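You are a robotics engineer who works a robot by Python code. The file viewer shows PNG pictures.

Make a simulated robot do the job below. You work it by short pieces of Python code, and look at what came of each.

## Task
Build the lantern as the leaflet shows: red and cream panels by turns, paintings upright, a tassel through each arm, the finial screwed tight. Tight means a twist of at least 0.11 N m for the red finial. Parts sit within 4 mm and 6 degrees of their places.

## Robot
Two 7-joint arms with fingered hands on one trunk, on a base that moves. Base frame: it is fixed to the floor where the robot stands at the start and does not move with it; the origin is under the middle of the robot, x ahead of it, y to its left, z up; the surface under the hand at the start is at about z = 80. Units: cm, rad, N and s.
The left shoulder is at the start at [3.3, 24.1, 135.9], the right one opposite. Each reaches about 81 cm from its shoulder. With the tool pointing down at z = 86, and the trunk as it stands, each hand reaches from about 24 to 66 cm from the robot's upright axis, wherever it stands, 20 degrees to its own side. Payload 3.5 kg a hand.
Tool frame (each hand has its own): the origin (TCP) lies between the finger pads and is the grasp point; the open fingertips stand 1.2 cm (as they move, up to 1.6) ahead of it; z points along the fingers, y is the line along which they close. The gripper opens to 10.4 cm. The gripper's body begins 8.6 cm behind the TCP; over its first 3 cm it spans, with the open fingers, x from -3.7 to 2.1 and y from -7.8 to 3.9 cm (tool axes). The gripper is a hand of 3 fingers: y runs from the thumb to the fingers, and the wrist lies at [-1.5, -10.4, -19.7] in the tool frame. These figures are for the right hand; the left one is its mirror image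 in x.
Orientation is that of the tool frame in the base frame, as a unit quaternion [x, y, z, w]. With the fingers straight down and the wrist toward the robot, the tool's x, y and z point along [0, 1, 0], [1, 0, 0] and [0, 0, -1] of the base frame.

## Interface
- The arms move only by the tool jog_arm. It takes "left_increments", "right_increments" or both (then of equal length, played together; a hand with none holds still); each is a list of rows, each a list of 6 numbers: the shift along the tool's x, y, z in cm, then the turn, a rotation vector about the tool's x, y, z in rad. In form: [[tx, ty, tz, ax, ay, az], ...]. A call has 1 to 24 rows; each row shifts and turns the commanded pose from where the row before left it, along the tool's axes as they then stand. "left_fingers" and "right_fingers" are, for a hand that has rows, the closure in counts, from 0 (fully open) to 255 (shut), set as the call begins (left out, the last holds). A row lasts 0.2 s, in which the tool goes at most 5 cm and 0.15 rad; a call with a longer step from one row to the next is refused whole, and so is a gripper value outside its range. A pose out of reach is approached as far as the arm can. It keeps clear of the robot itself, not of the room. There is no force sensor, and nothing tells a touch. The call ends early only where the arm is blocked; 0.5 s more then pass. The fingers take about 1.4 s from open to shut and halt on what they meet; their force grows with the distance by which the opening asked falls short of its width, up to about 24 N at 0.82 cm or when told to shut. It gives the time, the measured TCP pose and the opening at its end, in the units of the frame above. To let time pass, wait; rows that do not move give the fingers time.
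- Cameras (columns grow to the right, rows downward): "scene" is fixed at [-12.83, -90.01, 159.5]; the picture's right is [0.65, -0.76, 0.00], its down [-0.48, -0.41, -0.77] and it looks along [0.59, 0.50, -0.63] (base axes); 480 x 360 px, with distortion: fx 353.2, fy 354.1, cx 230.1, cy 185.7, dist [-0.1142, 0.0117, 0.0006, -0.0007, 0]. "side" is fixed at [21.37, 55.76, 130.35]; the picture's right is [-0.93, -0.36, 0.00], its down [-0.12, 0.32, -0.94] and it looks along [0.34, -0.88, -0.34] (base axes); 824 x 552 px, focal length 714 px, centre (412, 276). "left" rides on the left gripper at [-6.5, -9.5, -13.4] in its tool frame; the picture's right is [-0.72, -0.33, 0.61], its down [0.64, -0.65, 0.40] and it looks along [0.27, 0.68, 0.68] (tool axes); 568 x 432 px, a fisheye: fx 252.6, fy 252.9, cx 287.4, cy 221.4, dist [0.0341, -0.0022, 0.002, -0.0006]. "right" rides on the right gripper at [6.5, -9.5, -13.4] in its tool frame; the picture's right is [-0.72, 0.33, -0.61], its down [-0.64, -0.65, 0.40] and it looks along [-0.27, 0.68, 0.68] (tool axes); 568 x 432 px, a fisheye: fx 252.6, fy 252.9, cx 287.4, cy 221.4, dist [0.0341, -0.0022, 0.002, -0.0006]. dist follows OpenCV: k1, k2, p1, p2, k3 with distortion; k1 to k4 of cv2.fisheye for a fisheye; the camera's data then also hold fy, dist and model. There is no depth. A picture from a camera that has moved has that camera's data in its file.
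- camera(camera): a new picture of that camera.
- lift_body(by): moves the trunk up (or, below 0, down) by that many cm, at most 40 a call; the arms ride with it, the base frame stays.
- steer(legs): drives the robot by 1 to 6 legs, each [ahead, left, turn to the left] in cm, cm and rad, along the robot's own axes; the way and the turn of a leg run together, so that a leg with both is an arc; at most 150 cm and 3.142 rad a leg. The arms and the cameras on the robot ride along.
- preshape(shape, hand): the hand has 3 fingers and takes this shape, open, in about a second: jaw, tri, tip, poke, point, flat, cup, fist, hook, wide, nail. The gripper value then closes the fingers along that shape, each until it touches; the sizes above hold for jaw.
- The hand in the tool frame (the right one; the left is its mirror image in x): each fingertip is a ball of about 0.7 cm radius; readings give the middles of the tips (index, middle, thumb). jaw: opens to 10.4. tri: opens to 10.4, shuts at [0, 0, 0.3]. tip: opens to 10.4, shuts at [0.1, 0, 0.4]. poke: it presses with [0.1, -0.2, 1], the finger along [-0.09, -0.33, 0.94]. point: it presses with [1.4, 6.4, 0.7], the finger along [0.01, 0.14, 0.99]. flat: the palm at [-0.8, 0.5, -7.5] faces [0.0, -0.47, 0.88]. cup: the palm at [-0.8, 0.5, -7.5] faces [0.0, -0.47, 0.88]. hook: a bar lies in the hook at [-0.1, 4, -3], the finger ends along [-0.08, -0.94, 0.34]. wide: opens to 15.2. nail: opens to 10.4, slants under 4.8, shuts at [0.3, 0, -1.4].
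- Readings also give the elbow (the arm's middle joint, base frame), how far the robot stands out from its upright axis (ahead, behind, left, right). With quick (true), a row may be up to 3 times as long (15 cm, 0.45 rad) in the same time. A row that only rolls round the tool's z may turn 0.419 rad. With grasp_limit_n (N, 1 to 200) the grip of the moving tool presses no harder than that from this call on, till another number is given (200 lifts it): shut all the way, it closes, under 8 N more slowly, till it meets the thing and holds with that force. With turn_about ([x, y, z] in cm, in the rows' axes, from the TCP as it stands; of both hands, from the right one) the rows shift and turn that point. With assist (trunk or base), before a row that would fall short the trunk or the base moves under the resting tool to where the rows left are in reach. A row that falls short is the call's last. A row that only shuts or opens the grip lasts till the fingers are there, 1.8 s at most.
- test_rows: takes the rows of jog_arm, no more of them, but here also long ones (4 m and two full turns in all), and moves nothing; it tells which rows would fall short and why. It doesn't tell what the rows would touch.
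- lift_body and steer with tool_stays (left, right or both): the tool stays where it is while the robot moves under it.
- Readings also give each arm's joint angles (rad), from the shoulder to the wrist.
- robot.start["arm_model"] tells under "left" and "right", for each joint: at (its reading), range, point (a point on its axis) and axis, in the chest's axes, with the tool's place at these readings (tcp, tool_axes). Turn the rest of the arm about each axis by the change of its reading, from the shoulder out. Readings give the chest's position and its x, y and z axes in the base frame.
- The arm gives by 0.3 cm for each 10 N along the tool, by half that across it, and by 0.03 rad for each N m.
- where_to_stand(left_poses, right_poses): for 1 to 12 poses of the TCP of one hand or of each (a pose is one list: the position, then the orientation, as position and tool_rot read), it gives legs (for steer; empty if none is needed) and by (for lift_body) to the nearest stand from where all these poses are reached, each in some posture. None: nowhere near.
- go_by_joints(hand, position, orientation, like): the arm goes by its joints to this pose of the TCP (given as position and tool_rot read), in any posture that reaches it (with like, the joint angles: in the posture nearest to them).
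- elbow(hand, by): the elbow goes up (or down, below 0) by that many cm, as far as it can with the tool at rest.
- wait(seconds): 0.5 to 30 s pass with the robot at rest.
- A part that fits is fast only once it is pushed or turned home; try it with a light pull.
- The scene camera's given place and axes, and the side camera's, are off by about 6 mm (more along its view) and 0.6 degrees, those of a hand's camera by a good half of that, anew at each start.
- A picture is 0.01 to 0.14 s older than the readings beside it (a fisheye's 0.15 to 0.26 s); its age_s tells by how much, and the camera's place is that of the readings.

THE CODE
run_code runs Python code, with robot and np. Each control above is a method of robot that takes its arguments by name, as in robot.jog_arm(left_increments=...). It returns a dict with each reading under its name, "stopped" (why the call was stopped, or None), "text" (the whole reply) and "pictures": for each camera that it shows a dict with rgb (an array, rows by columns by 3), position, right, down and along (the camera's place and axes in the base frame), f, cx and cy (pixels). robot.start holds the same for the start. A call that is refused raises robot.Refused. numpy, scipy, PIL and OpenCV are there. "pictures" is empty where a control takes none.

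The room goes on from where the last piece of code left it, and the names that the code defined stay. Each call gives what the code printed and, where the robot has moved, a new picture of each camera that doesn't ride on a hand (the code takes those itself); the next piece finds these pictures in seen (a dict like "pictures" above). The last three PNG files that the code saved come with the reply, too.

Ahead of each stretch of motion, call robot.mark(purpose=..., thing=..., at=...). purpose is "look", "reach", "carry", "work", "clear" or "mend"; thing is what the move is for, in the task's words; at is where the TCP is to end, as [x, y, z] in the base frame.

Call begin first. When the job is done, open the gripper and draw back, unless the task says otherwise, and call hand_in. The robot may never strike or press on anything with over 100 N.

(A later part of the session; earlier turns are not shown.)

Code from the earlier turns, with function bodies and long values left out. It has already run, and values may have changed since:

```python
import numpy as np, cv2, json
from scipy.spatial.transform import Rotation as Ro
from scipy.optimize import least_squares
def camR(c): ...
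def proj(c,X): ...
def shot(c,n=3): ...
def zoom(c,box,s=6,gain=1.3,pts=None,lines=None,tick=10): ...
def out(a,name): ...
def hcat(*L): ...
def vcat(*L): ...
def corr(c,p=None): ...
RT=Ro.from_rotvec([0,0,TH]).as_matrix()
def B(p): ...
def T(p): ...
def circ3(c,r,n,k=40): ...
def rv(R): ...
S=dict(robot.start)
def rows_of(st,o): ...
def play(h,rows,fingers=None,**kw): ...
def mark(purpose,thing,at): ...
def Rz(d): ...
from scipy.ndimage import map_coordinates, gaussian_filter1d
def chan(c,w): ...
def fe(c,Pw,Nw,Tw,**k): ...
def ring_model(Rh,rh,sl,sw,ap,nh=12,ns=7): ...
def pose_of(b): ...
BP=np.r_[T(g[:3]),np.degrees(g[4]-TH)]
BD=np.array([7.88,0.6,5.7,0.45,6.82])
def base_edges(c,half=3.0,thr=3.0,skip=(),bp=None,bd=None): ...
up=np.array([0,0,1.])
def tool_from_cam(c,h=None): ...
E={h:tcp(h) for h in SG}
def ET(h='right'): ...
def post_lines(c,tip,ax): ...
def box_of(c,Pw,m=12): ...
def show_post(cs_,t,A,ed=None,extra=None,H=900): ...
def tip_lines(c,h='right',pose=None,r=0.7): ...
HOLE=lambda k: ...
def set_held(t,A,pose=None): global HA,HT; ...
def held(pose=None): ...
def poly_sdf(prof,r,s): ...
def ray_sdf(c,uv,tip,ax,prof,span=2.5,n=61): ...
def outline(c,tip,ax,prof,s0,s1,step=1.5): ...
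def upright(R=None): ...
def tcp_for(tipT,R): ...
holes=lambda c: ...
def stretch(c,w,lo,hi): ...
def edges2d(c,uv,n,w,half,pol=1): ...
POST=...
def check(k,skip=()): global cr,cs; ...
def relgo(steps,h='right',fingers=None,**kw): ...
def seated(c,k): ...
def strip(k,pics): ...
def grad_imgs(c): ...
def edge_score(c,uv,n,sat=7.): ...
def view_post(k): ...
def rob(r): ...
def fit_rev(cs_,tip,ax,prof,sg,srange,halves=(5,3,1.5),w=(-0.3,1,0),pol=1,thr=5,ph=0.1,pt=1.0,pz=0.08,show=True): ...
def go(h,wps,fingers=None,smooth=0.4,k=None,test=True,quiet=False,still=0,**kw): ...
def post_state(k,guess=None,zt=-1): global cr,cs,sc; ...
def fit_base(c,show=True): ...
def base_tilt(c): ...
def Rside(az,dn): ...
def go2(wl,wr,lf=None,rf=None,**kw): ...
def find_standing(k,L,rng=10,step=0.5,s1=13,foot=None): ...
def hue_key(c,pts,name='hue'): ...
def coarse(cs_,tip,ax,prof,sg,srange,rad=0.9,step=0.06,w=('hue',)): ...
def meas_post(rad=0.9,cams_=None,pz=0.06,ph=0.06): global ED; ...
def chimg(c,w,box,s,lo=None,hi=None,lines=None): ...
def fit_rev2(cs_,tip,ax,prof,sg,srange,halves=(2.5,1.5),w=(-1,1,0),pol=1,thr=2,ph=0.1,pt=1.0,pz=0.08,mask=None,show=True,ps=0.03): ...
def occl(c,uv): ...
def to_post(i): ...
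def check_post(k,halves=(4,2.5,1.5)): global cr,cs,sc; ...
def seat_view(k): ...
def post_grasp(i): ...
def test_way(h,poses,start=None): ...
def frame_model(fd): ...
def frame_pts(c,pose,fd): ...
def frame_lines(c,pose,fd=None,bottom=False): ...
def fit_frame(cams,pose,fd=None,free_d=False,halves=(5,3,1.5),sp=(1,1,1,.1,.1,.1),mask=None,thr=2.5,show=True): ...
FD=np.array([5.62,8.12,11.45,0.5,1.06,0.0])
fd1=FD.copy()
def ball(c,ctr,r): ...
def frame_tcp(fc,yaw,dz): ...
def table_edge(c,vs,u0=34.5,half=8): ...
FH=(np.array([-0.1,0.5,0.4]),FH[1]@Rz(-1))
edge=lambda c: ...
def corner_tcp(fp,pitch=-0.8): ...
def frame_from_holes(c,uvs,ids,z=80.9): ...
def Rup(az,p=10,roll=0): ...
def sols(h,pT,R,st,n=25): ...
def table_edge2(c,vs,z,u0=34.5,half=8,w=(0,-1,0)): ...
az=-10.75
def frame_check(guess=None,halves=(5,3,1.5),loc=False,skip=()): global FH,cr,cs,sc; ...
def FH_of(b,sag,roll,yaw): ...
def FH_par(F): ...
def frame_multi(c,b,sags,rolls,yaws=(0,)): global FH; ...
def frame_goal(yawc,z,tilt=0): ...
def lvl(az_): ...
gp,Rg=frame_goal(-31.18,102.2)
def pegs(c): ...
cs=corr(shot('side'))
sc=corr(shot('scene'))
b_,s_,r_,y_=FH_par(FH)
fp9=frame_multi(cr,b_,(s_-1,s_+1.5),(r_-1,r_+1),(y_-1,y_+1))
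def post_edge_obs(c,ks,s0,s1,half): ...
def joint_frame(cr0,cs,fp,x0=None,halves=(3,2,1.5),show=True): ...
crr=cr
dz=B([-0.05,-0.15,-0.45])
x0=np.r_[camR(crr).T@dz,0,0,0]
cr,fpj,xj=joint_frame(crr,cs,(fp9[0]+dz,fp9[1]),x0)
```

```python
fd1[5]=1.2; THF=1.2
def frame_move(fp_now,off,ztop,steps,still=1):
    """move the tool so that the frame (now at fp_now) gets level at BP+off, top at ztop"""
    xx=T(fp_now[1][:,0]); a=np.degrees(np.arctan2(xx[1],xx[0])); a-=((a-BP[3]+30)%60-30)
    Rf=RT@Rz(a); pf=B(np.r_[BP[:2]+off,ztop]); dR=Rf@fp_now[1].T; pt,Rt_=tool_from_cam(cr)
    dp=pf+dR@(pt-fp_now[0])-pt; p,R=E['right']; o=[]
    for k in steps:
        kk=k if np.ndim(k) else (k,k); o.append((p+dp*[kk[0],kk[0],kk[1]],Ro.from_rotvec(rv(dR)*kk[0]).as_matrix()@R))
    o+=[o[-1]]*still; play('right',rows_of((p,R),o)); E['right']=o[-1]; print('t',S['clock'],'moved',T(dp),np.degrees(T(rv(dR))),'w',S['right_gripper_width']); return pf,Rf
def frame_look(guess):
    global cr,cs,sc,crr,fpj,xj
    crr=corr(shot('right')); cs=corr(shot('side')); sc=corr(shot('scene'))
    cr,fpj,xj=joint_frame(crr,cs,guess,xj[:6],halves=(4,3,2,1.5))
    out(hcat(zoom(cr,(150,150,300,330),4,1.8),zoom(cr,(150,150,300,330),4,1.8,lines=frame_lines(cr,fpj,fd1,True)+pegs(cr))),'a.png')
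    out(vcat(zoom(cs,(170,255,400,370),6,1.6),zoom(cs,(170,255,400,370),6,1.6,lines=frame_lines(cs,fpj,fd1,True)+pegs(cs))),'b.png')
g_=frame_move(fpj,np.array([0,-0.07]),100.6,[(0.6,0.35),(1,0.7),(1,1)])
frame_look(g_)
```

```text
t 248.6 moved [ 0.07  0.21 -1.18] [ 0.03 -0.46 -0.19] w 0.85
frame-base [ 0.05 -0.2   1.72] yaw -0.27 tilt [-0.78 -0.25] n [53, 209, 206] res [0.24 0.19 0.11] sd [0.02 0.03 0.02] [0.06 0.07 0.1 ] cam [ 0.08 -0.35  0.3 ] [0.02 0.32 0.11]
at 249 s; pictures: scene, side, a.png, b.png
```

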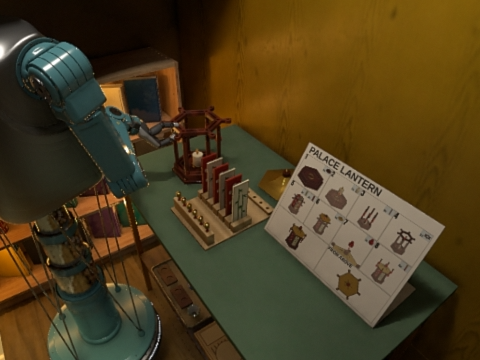

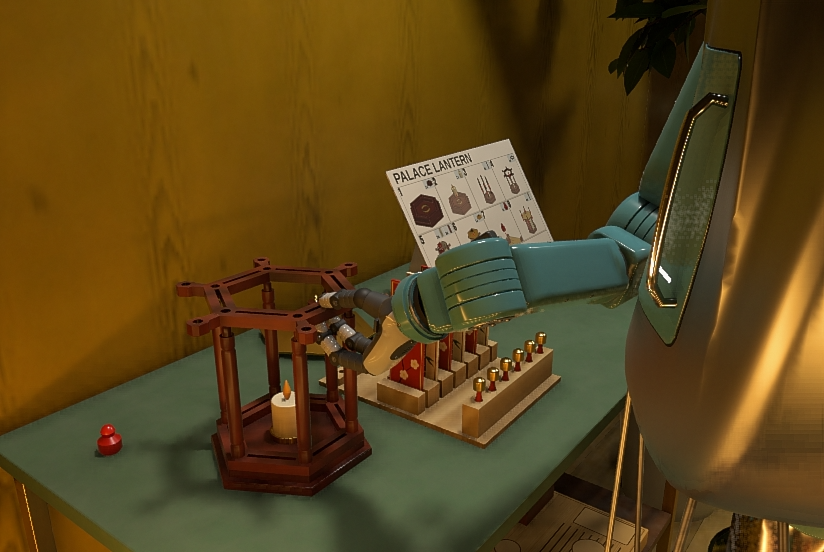

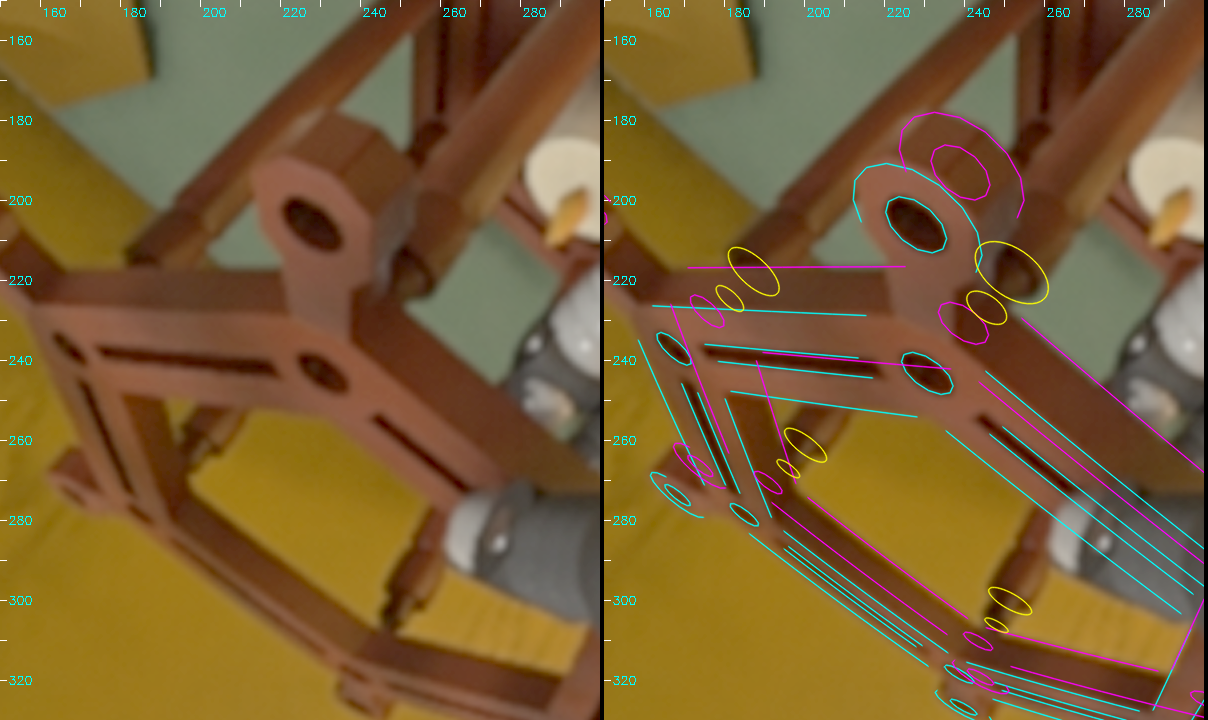

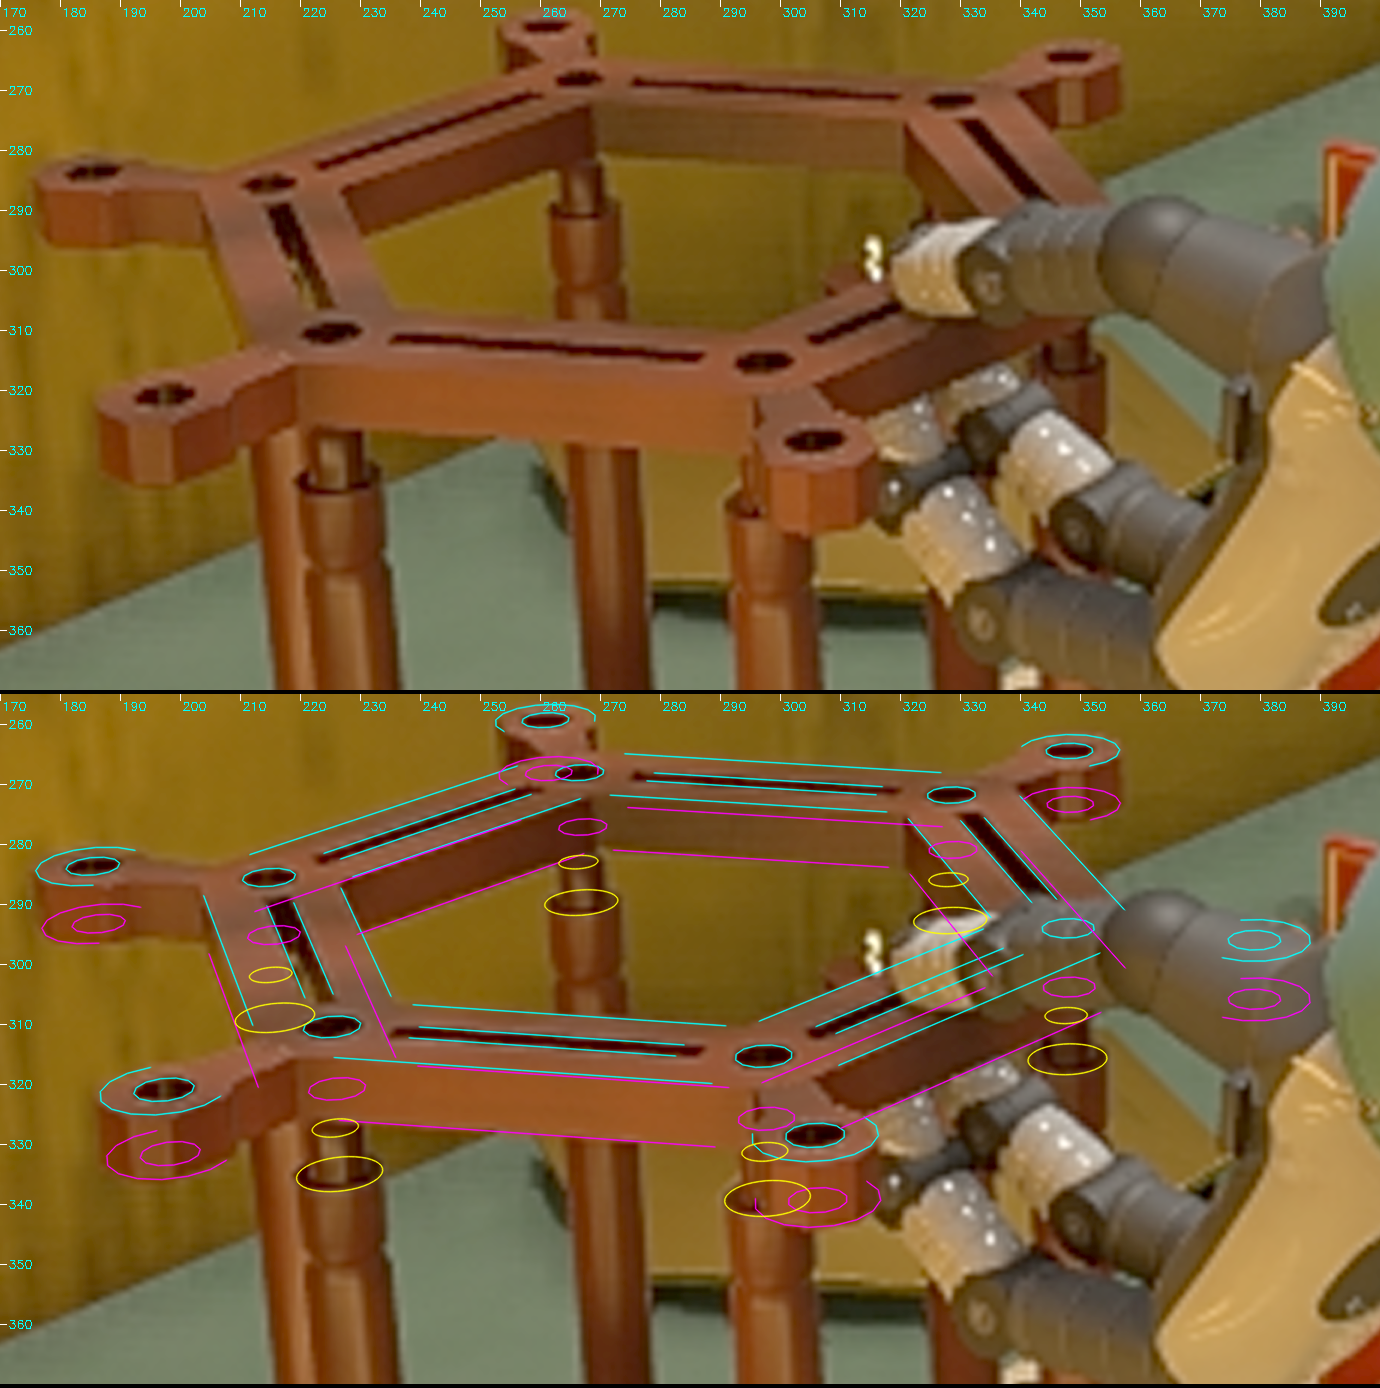

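```python
g_=frame_move(fpj,np.array([0,-0.08]),99.8,[(1,0.15),(1,0.4),(1,0.7),(1,1)])
frame_look(g_)
```

```text
t 250.1 moved [-0.06  0.09 -0.81] [-0.25  0.78  0.27] w 0.89
frame-base [-0.38 -0.2   1.02] yaw -3.54 tilt [-0.41  4.68] n [53, 91, 122] res [0.15 0.44 0.46] sd [0.04 0.06 0.03] [0.12 0.15 0.22] cam [ 0.37 -0.31  0.22] [ 0.16 -0.46 -0.05]
at 250 s; pictures: scene, side, a.png, b.png
```

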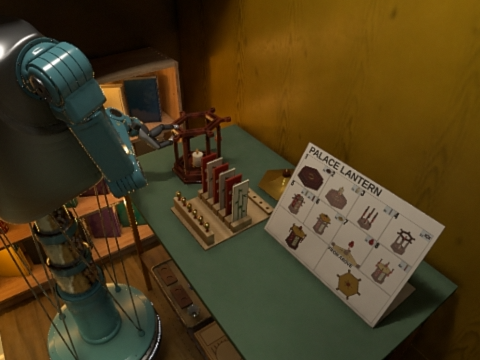

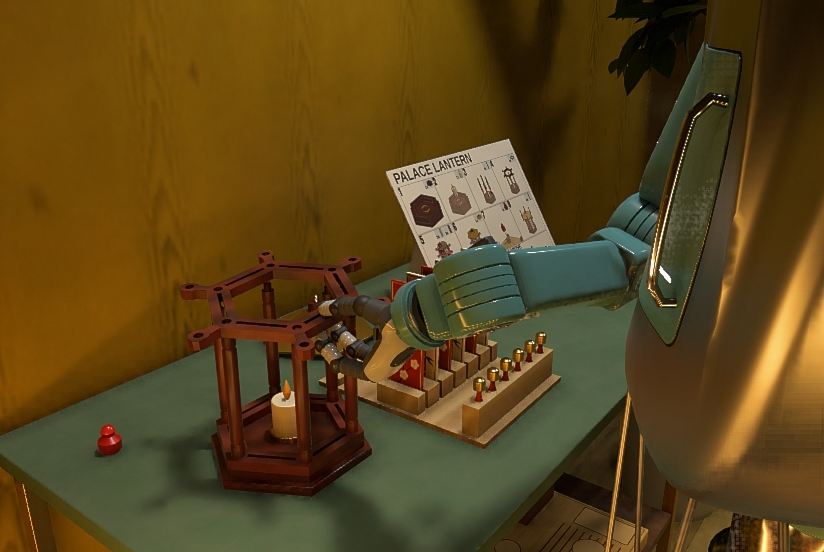

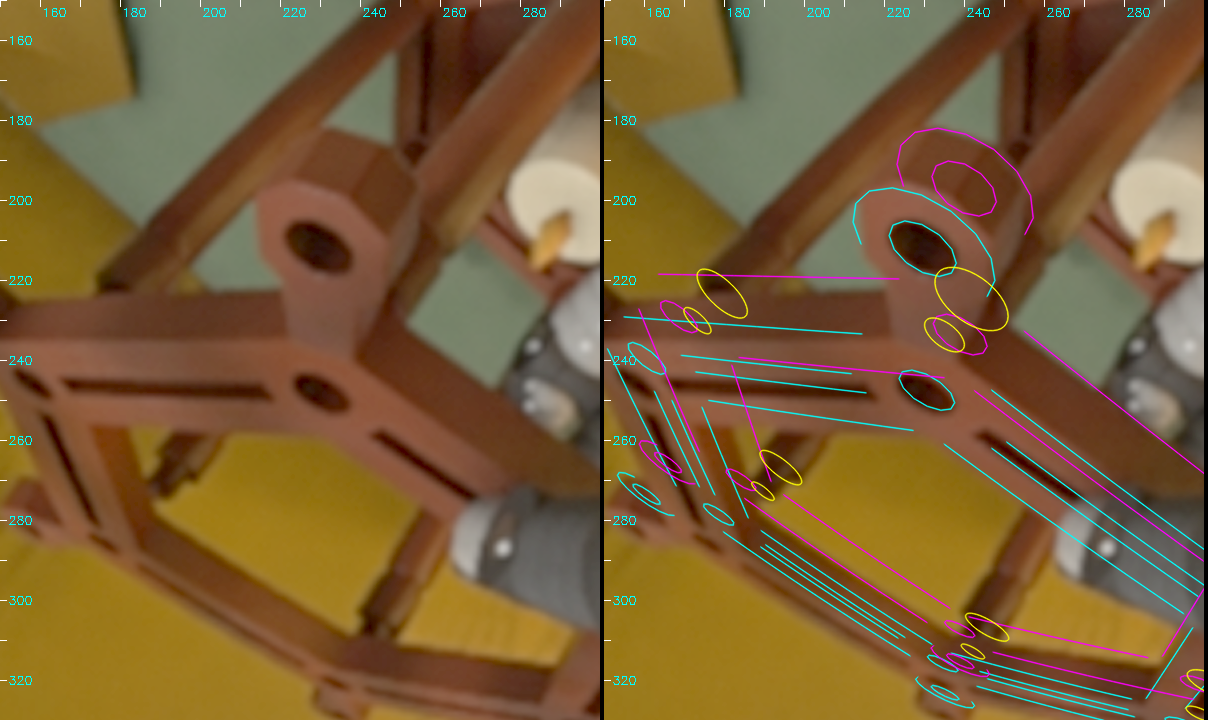

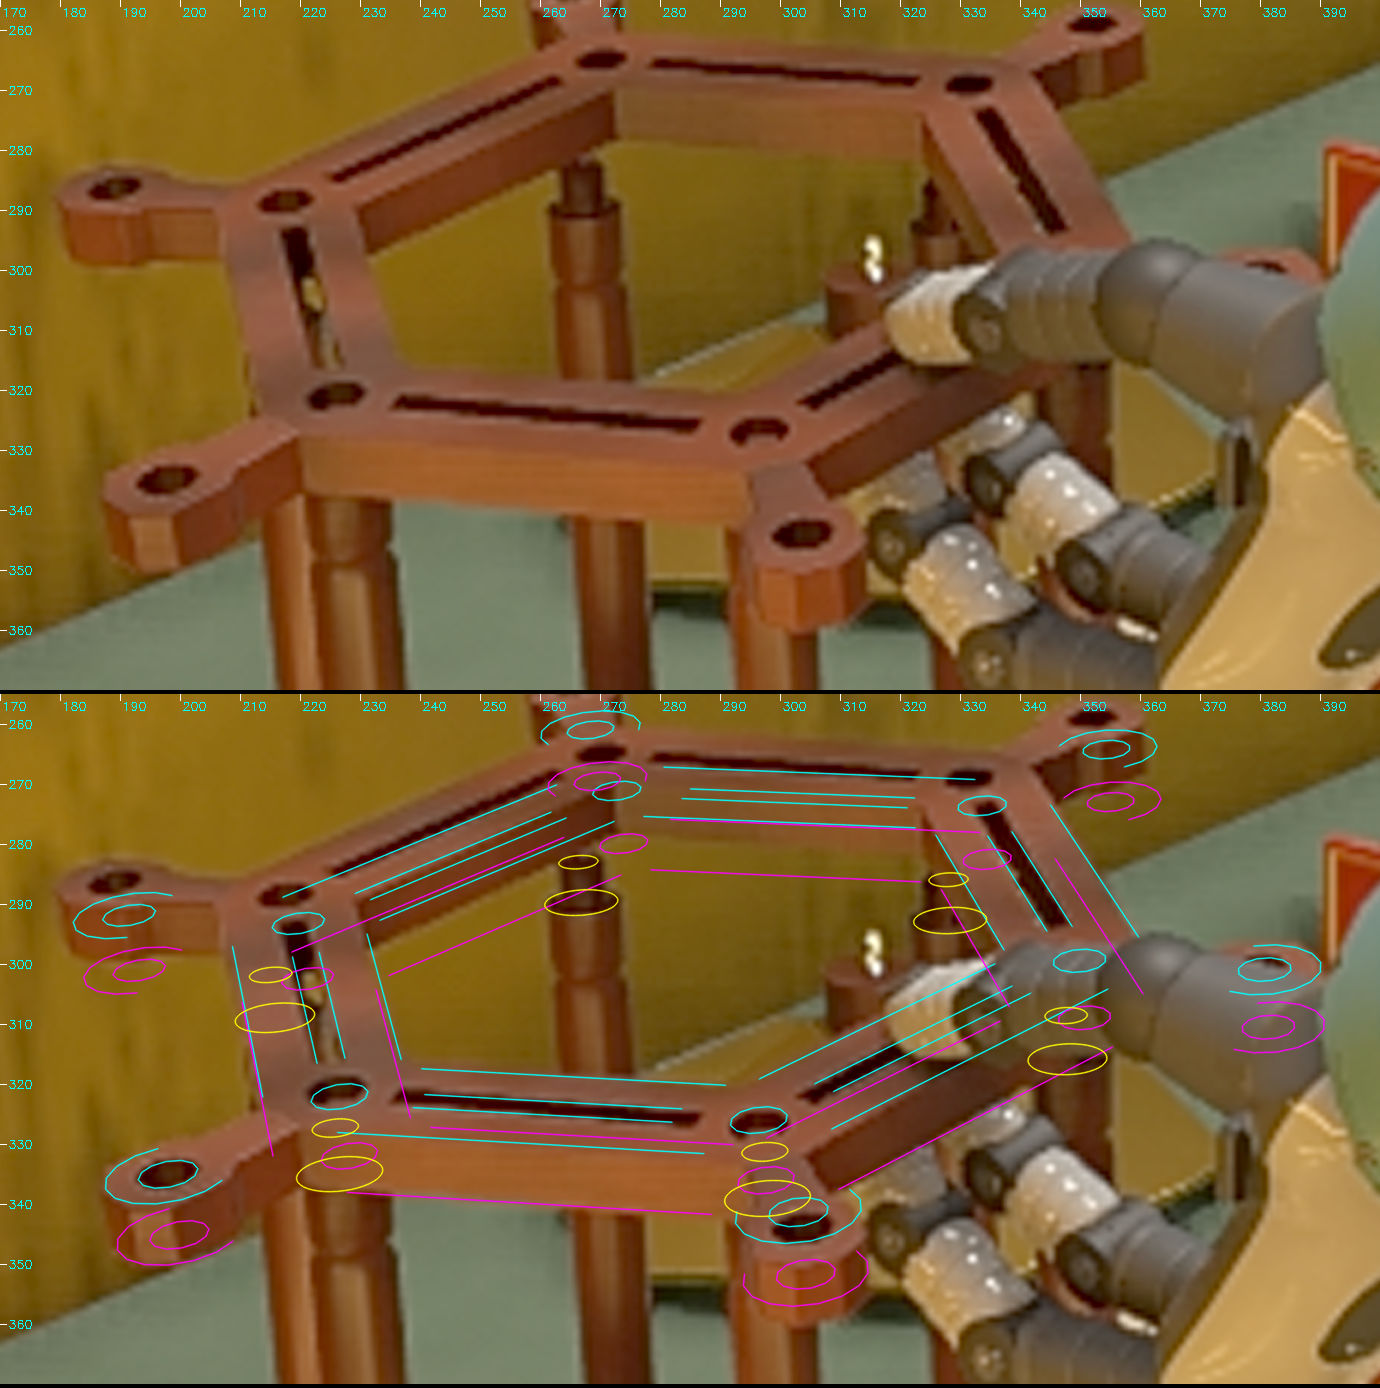

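```python
def pnp_frame(c,uvs,ids,fp0):
    Pm=np.array([[ (7.88 if i<6 else 11.45)*np.cos(i*np.pi/3),(7.88 if i<6 else 11.45)*np.sin(i*np.pi/3),0] for i in ids])
    mk=lambda x:(fp0[0]+x[:3],Ro.from_rotvec(x[3:]).as_matrix()@fp0[1])
    s=least_squares(lambda x:np.r_[(proj(c,Pm@mk(x)[1].T+mk(x)[0])-np.array(uvs)).ravel(),x[:3]/0.5],np.zeros(6)); print('pnp',np.abs(s.fun).max()); return mk(s.x)
# frame index j = post index k + 1
g1=pnp_frame(cs,[(217.5,288.5),(270,264.8),(331.3,268.7),(225.8,320.7),(296.3,326.8),(189,286.3),(197.7,335),(303.7,344),(352,258.5)],[1,0,5,2,3,7,8,9,11],g_)
xj=np.array([0.1,-0.38,0.3,0,0.002,0.002]+[0]*6)
cr,fpj,xj=joint_frame(crr,cs,g1,xj[:6],halves=(3,2,1.5))
def hole_offsets(fp):
    for k in range(6):
        a=(k+1)*np.pi/3; hb=T(fp[0]+fp[1]@[7.88*np.cos(a),7.88*np.sin(a),-1.2]); print('A%d'%k,hb-HOLE(k)-[0,-0.07,16.15])
hole_offsets(fpj)
PL=lambda c:sum([post_lines(c,B(HOLE(k)+[0,-0.03,-1]),up)[:2] for k in range(6)],[])
out(hcat(zoom(cr,(150,110,340,330),4,1.8,lines=frame_lines(cr,fpj,fd1,True)+pegs(cr)+[(l,(255,255,0)) for l in PL(cr)])),'a.png')
out(zoom(cs,(170,245,400,480),5,1.6,lines=frame_lines(cs,fpj,fd1)+[(l,(255,255,0)) for l in PL(cs)]),'b.png')
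```

```text
pnp 0.9716231615886476
frame-base [-0.23 -0.16  1.35] yaw -2.48 tilt [-3.65  6.44] n [53, 209, 214] res [0.15 0.18 0.11] sd [0.02 0.03 0.02] [0.06 0.08 0.09] cam [ 0.12 -0.36  0.13] [ 0.04 -0.08  0.07]
A0 [ 0.02 -0.55  0.08]
A1 [ 0.24 -0.29 -0.83]
A2 [ 0.08  0.03 -0.89]
A3 [-0.32  0.1  -0.04]
A4 [-0.55 -0.16  0.87]
A5 [-0.38 -0.49  0.93]
at 250 s; pictures: a.png, b.png
```

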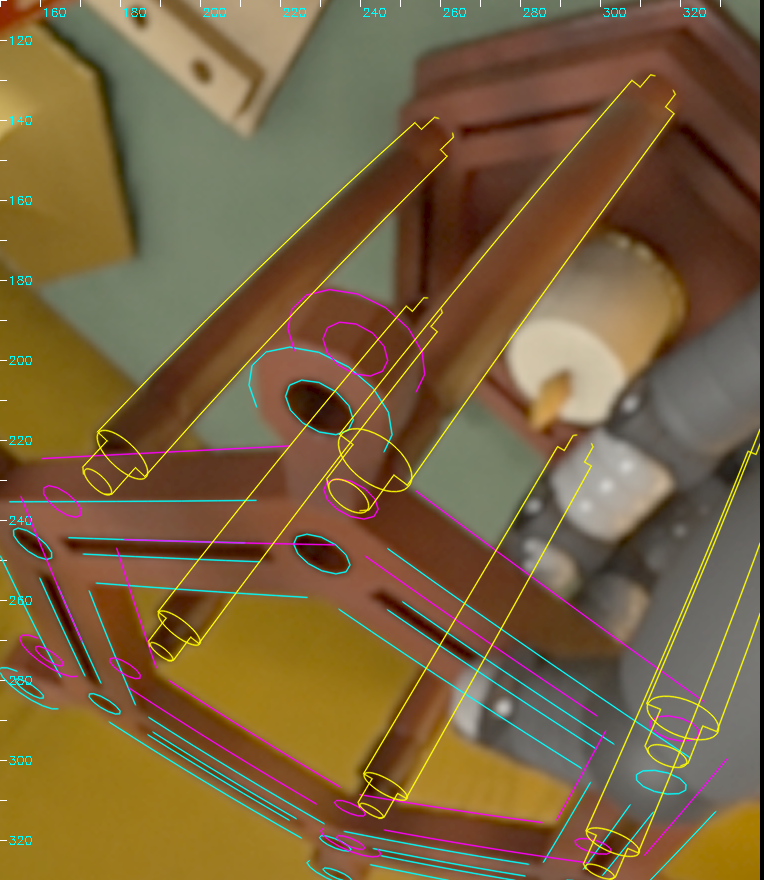

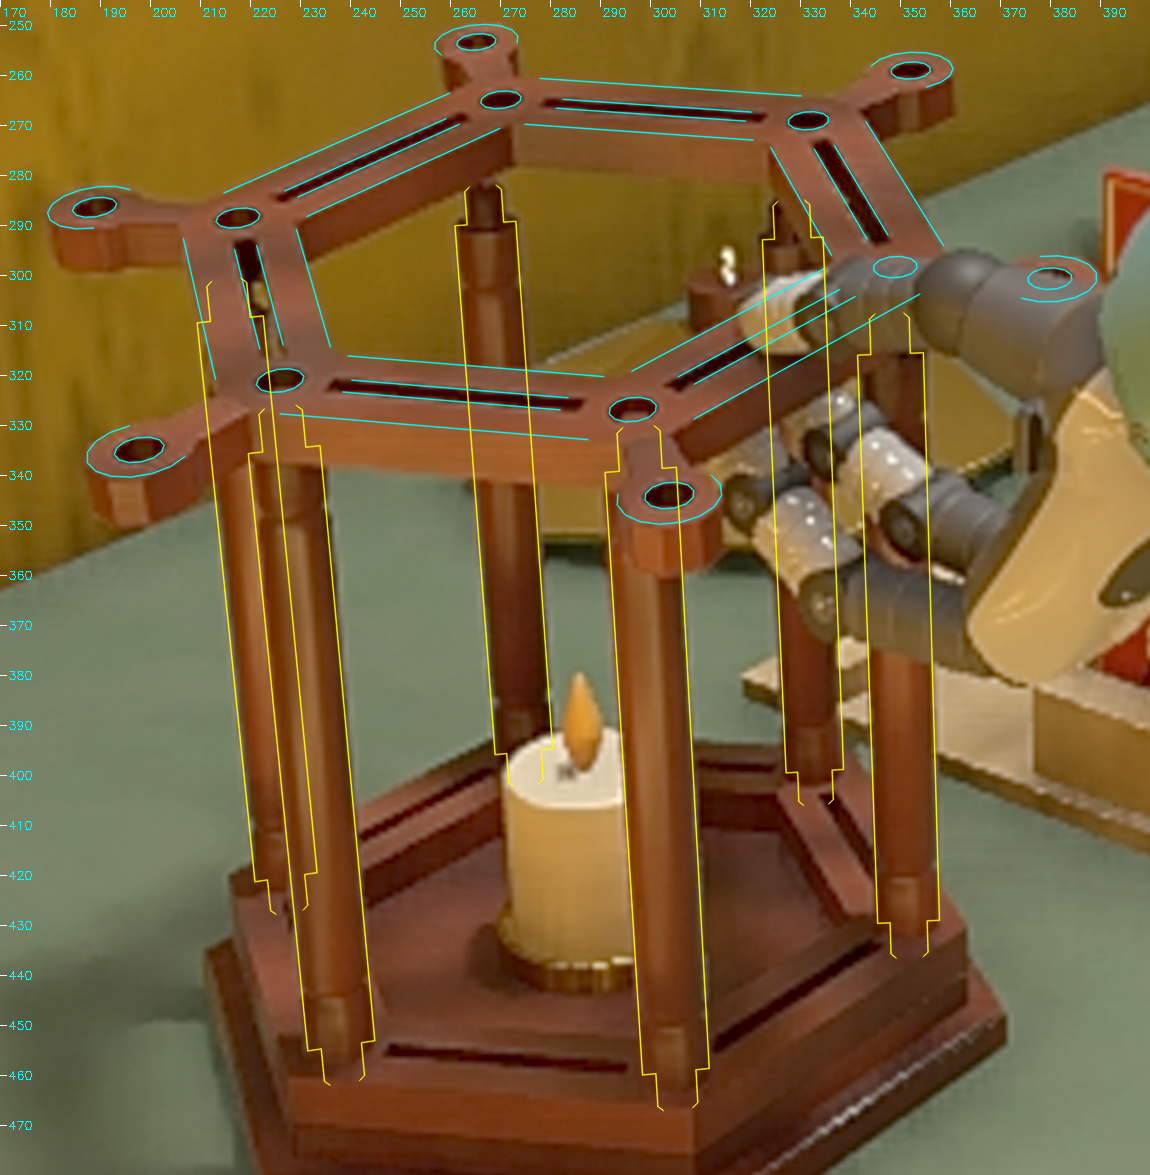

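```python
mark('mend','top frame',T(E['right'][0])+[0,0,1.1])
relgo([[0.05,0,0.35],[0.05,0.03,0.4],[0,0,0.35],[0,0,0]])
crr=corr(shot('right')); cs=corr(shot('side')); sc=corr(shot('scene'))
c_=corr(crr,xj[:6]); p_,R_=tool_from_cam(c_)
fpm=frame_multi(c_,[-0.18,-0.21,0.6],(1,3,5.5),(-4,-1.5,1),(-1.2,1))
frame_look(fpm); hole_offsets(fpj)
```

```text
right t=251.2 aim [ 56.13   7.58 100.51] read-aim [-0.08 -0.18  0.16] w 0.96 [[0.57, 0.9, 0.25], [-1.13, 0.98, 0.26], [0.11, -1.05, 0.24]]
frame [ 63.43   6.99 100.81] yaw -32.60 tilt [0.49 0.36] n [111] res [0.18] sd [0.04 0.02 0.02] [0.11 0.14 0.15] 
inliers 96 bar,sag,roll,yaw (array([-0.16, -0.2 ,  0.61]), np.float64(5.158001440954117), np.float64(1.1943492288174897), np.float64(-0.1836975919034824))
frame-base [ 0.04 -0.25  1.74] yaw -1.20 tilt [0.72 0.26] n [57, 205, 205] res [0.22 0.18 0.12] sd [0.03 0.03 0.02] [0.06 0.08 0.1 ] cam [ 0.01 -0.39  0.2 ] [0.07 0.25 0.05]
A0 [ 0.1  -0.33  0.29]
A1 [ 0.19 -0.19  0.36]
A2 [ 0.11 -0.04  0.46]
A3 [-0.05 -0.04  0.5 ]
A4 [-0.14 -0.18  0.44]
A5 [-0.06 -0.33  0.33]
at 251 s; pictures: scene, side, a.png, b.png
```

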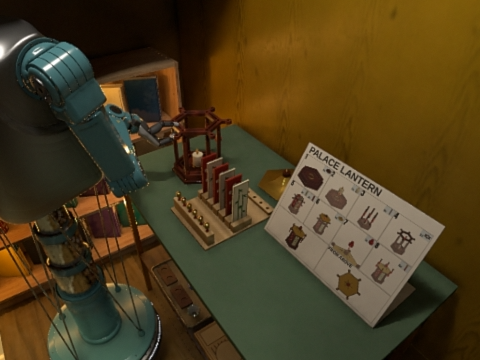

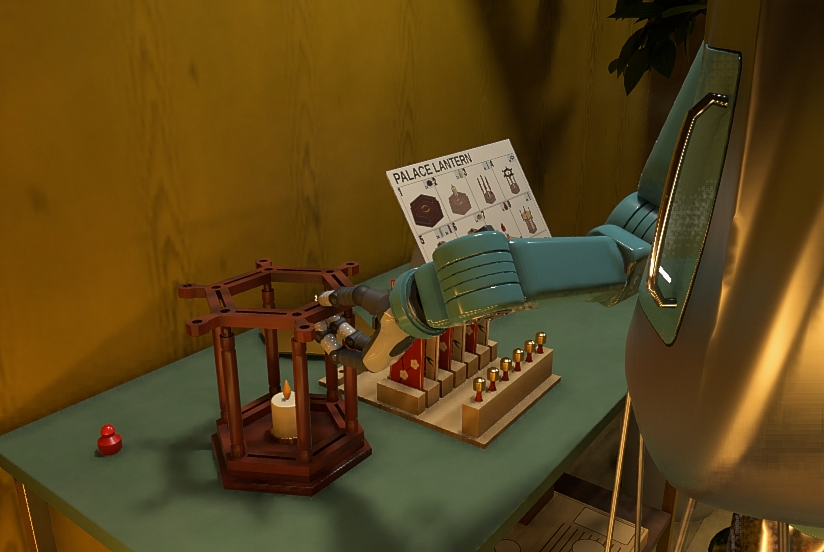

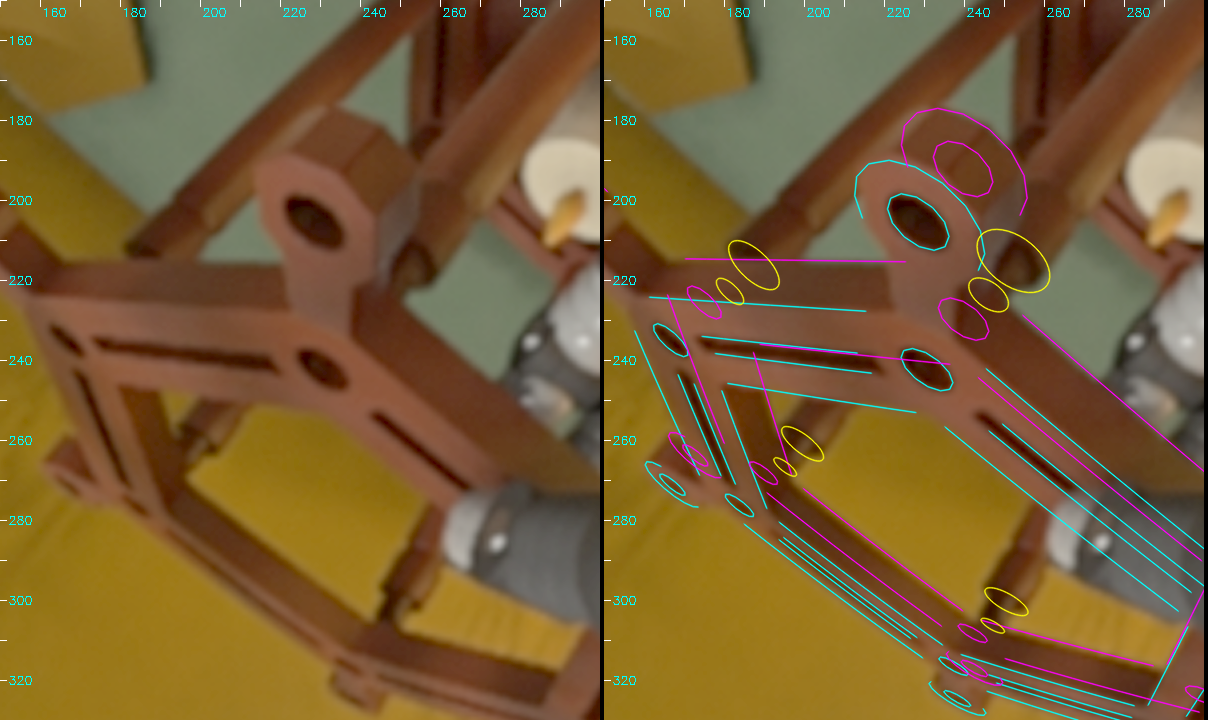

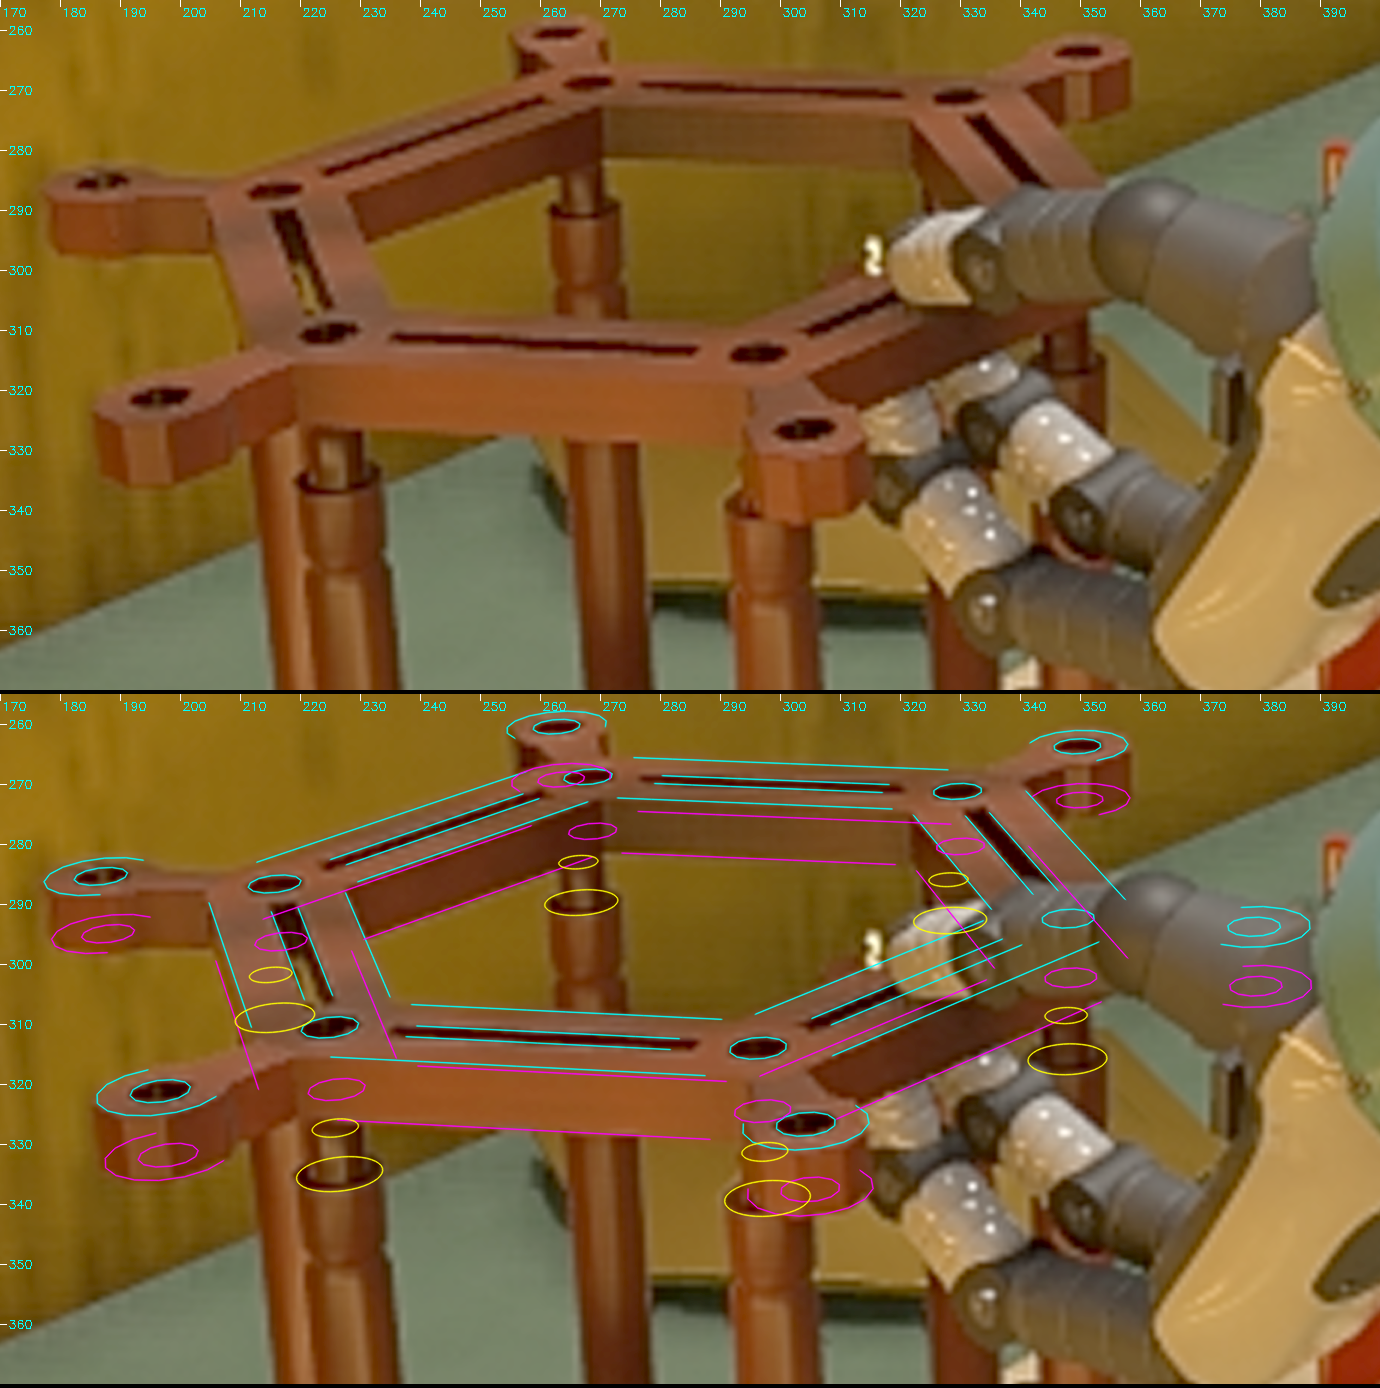

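```python
def post_lat(c,k,ss,half=0.45):
    tp=B(HOLE(k)+[0,0,-1]); o=[]
    for s_ in ss:
        X_=tp+up*s_; e=np.cross(up,X_-c['position']); e/=np.linalg.norm(e); r=np.interp(s_,[p[0]+i*1e-6 for i,p in enumerate(POST)],[p[1] for p in POST])
        t=np.arange(-r-half-0.3,r+half+0.3,0.02); uv=proj(c,X_+t[:,None]*e); pxcm=np.linalg.norm(uv[-1]-uv[0])/(t[-1]-t[0]); d=0
        for ww in ((.6,0,0),(0,1,0),(0,0,1.3)):
            d=d+gaussian_filter1d(map_coordinates(chan(c,ww),[uv[:,1],uv[:,0]],order=1,mode='nearest'),0.6/pxcm/0.02,order=1)**2
        d=np.sqrt(d); L=np.abs(t+r)<half*0.6; Rr=np.abs(t-r)<half*0.6
        tl=t[L][d[L].argmax()]; tr=t[Rr][d[Rr].argmax()]; o.append(((tl+tr)/2,(tr-tl)/2-r))
    o=np.array(o); return T(e)[:2],o
for c,rng_ in ((cs,{0:(9,13),1:(13,15.8),2:(10,13),3:(15,15.8),4:(7,9),5:(13,15.8)}),(cr,{3:(11,15.5),4:(11,15.5),5:(14,15.8),0:(14,15.8)})):
    for k,(a,b) in rng_.items():
        e,o=post_lat(c,k,np.linspace(a,b,7)); print(c['name'],k,'dir',e,'off',o[:,0],'dr',o[:,1])
out(hcat(zoom(cr,(225,180,290,240),10,2.0,lines=[(l,(255,255,0)) for l in PL(cr)]+pegs(cr),tick=5),zoom(cs,(325,295,370,340),13,1.8,lines=[(l,(255,255,0)) for l in PL(cs)],tick=5)),'a.png')
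```

```text
side 0 dir [0.61 0.8 ] off [-0.06  0.12  0.11  0.12  0.13 -0.03  0.06] dr [ 0.05 -0.13 -0.12 -0.13 -0.12  0.04 -0.01]
side 1 dir [0.62 0.79] off [-0.    0.01  0.01 -0.    0.    0.01  0.01] dr [ 0.09  0.08  0.1   0.01 -0.01  0.02 -0.02]
side 2 dir [0.69 0.72] off [-0.03 -0.03 -0.03 -0.04 -0.03 -0.03 -0.03] dr [0.06 0.06 0.04 0.05 0.08 0.08 0.06]
side 3 dir [0.75 0.67] off [ 0.06 -0.01 -0.11 -0.04  0.13 -0.13  0.11] dr [ 0.05 -0.02 -0.12 -0.05  0.12 -0.14  0.1 ]
side 4 dir [0.73 0.69] off [ 0.12  0.16 -0.26  0.02  0.05 -0.18 -0.06] dr [-0.01  0.03 -0.01 -0.11  0.   -0.09 -0.13]
side 5 dir [0.66 0.75] off [ 0.1  -0.11 -0.07 -0.04 -0.03 -0.05 -0.06] dr [-0.13  0.04  0.08 -0.01  0.    0.   -0.01]
right 3 dir [-0.12  0.99] off [-0.16 -0.14 -0.09 -0.18  0.06  0.06 -0.14] dr [ 0.09  0.11  0.18  0.09 -0.11 -0.19  0.03]
right 4 dir [0.11 0.99] off [-0.06 -0.17 -0.03 -0.03 -0.02 -0.03 -0.13] dr [-0.01 -0.1   0.04  0.06  0.09 -0.02 -0.14]
right 5 dir [-0.05  1.  ] off [-0.08  0.1   0.07 -0.07 -0.06 -0.05 -0.09] dr [ 0.09 -0.15 -0.18  0.    0.01  0.   -0.02]
right 0 dir [-0.31  0.95] off [-0.1  -0.08 -0.07 -0.07 -0.06 -0.08 -0.1 ] dr [ 0.09  0.03  0.    0.04  0.03  0.01 -0.01]
at 251 s; pictures: a.png
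```

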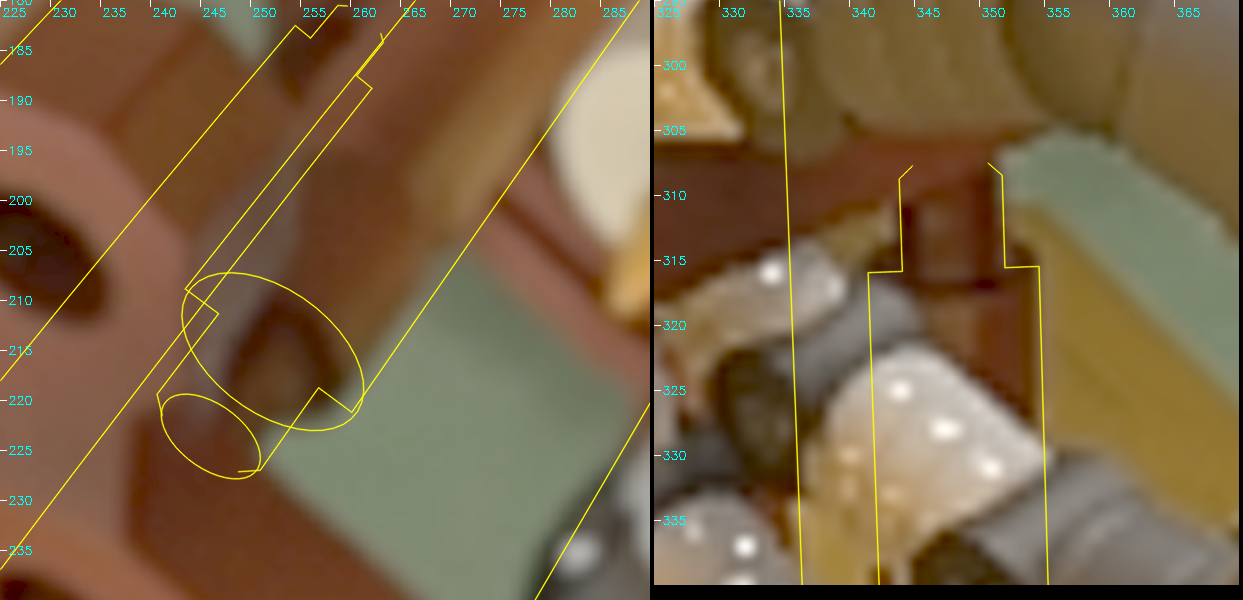

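```python
def hole_offsets(fp):
    o=[]
    for k in range(6):
        a=(k+1)*np.pi/3; hb=T(fp[0]+fp[1]@[7.88*np.cos(a),7.88*np.sin(a),-1.2]); o.append(hb-HOLE(k)-[0.03,-0.07,16.15])
    print(np.array(o).T)
mark('carry','top frame',T(E['right'][0])+[0,0,-1.5])
g_=frame_move(fpj,np.array([0.03,-0.07]),100.52,[(0.5,0.5),(1,1)],still=2)
frame_look(g_); hole_offsets(fpj)
```

```text
t 252.0 moved [-0.    0.03 -0.31] [ 0.27 -0.72  1.2 ] w 0.96
frame-base [-0.07  0.04  1.71] yaw -0.14 tilt [-0.26 -0.05] n [54, 202, 206] res [0.13 0.2  0.12] sd [0.02 0.03 0.02] [0.06 0.07 0.1 ] cam [ 0.17 -0.39  0.07] [ 0.03 -0.01  0.01]
[[-0.09 -0.08 -0.09 -0.1  -0.11 -0.1 ]
 [ 0.1   0.12  0.13  0.13  0.12  0.1 ]
 [ 0.4   0.37  0.33  0.33  0.35  0.39]]
at 252 s; pictures: scene, side, a.png, b.png
```

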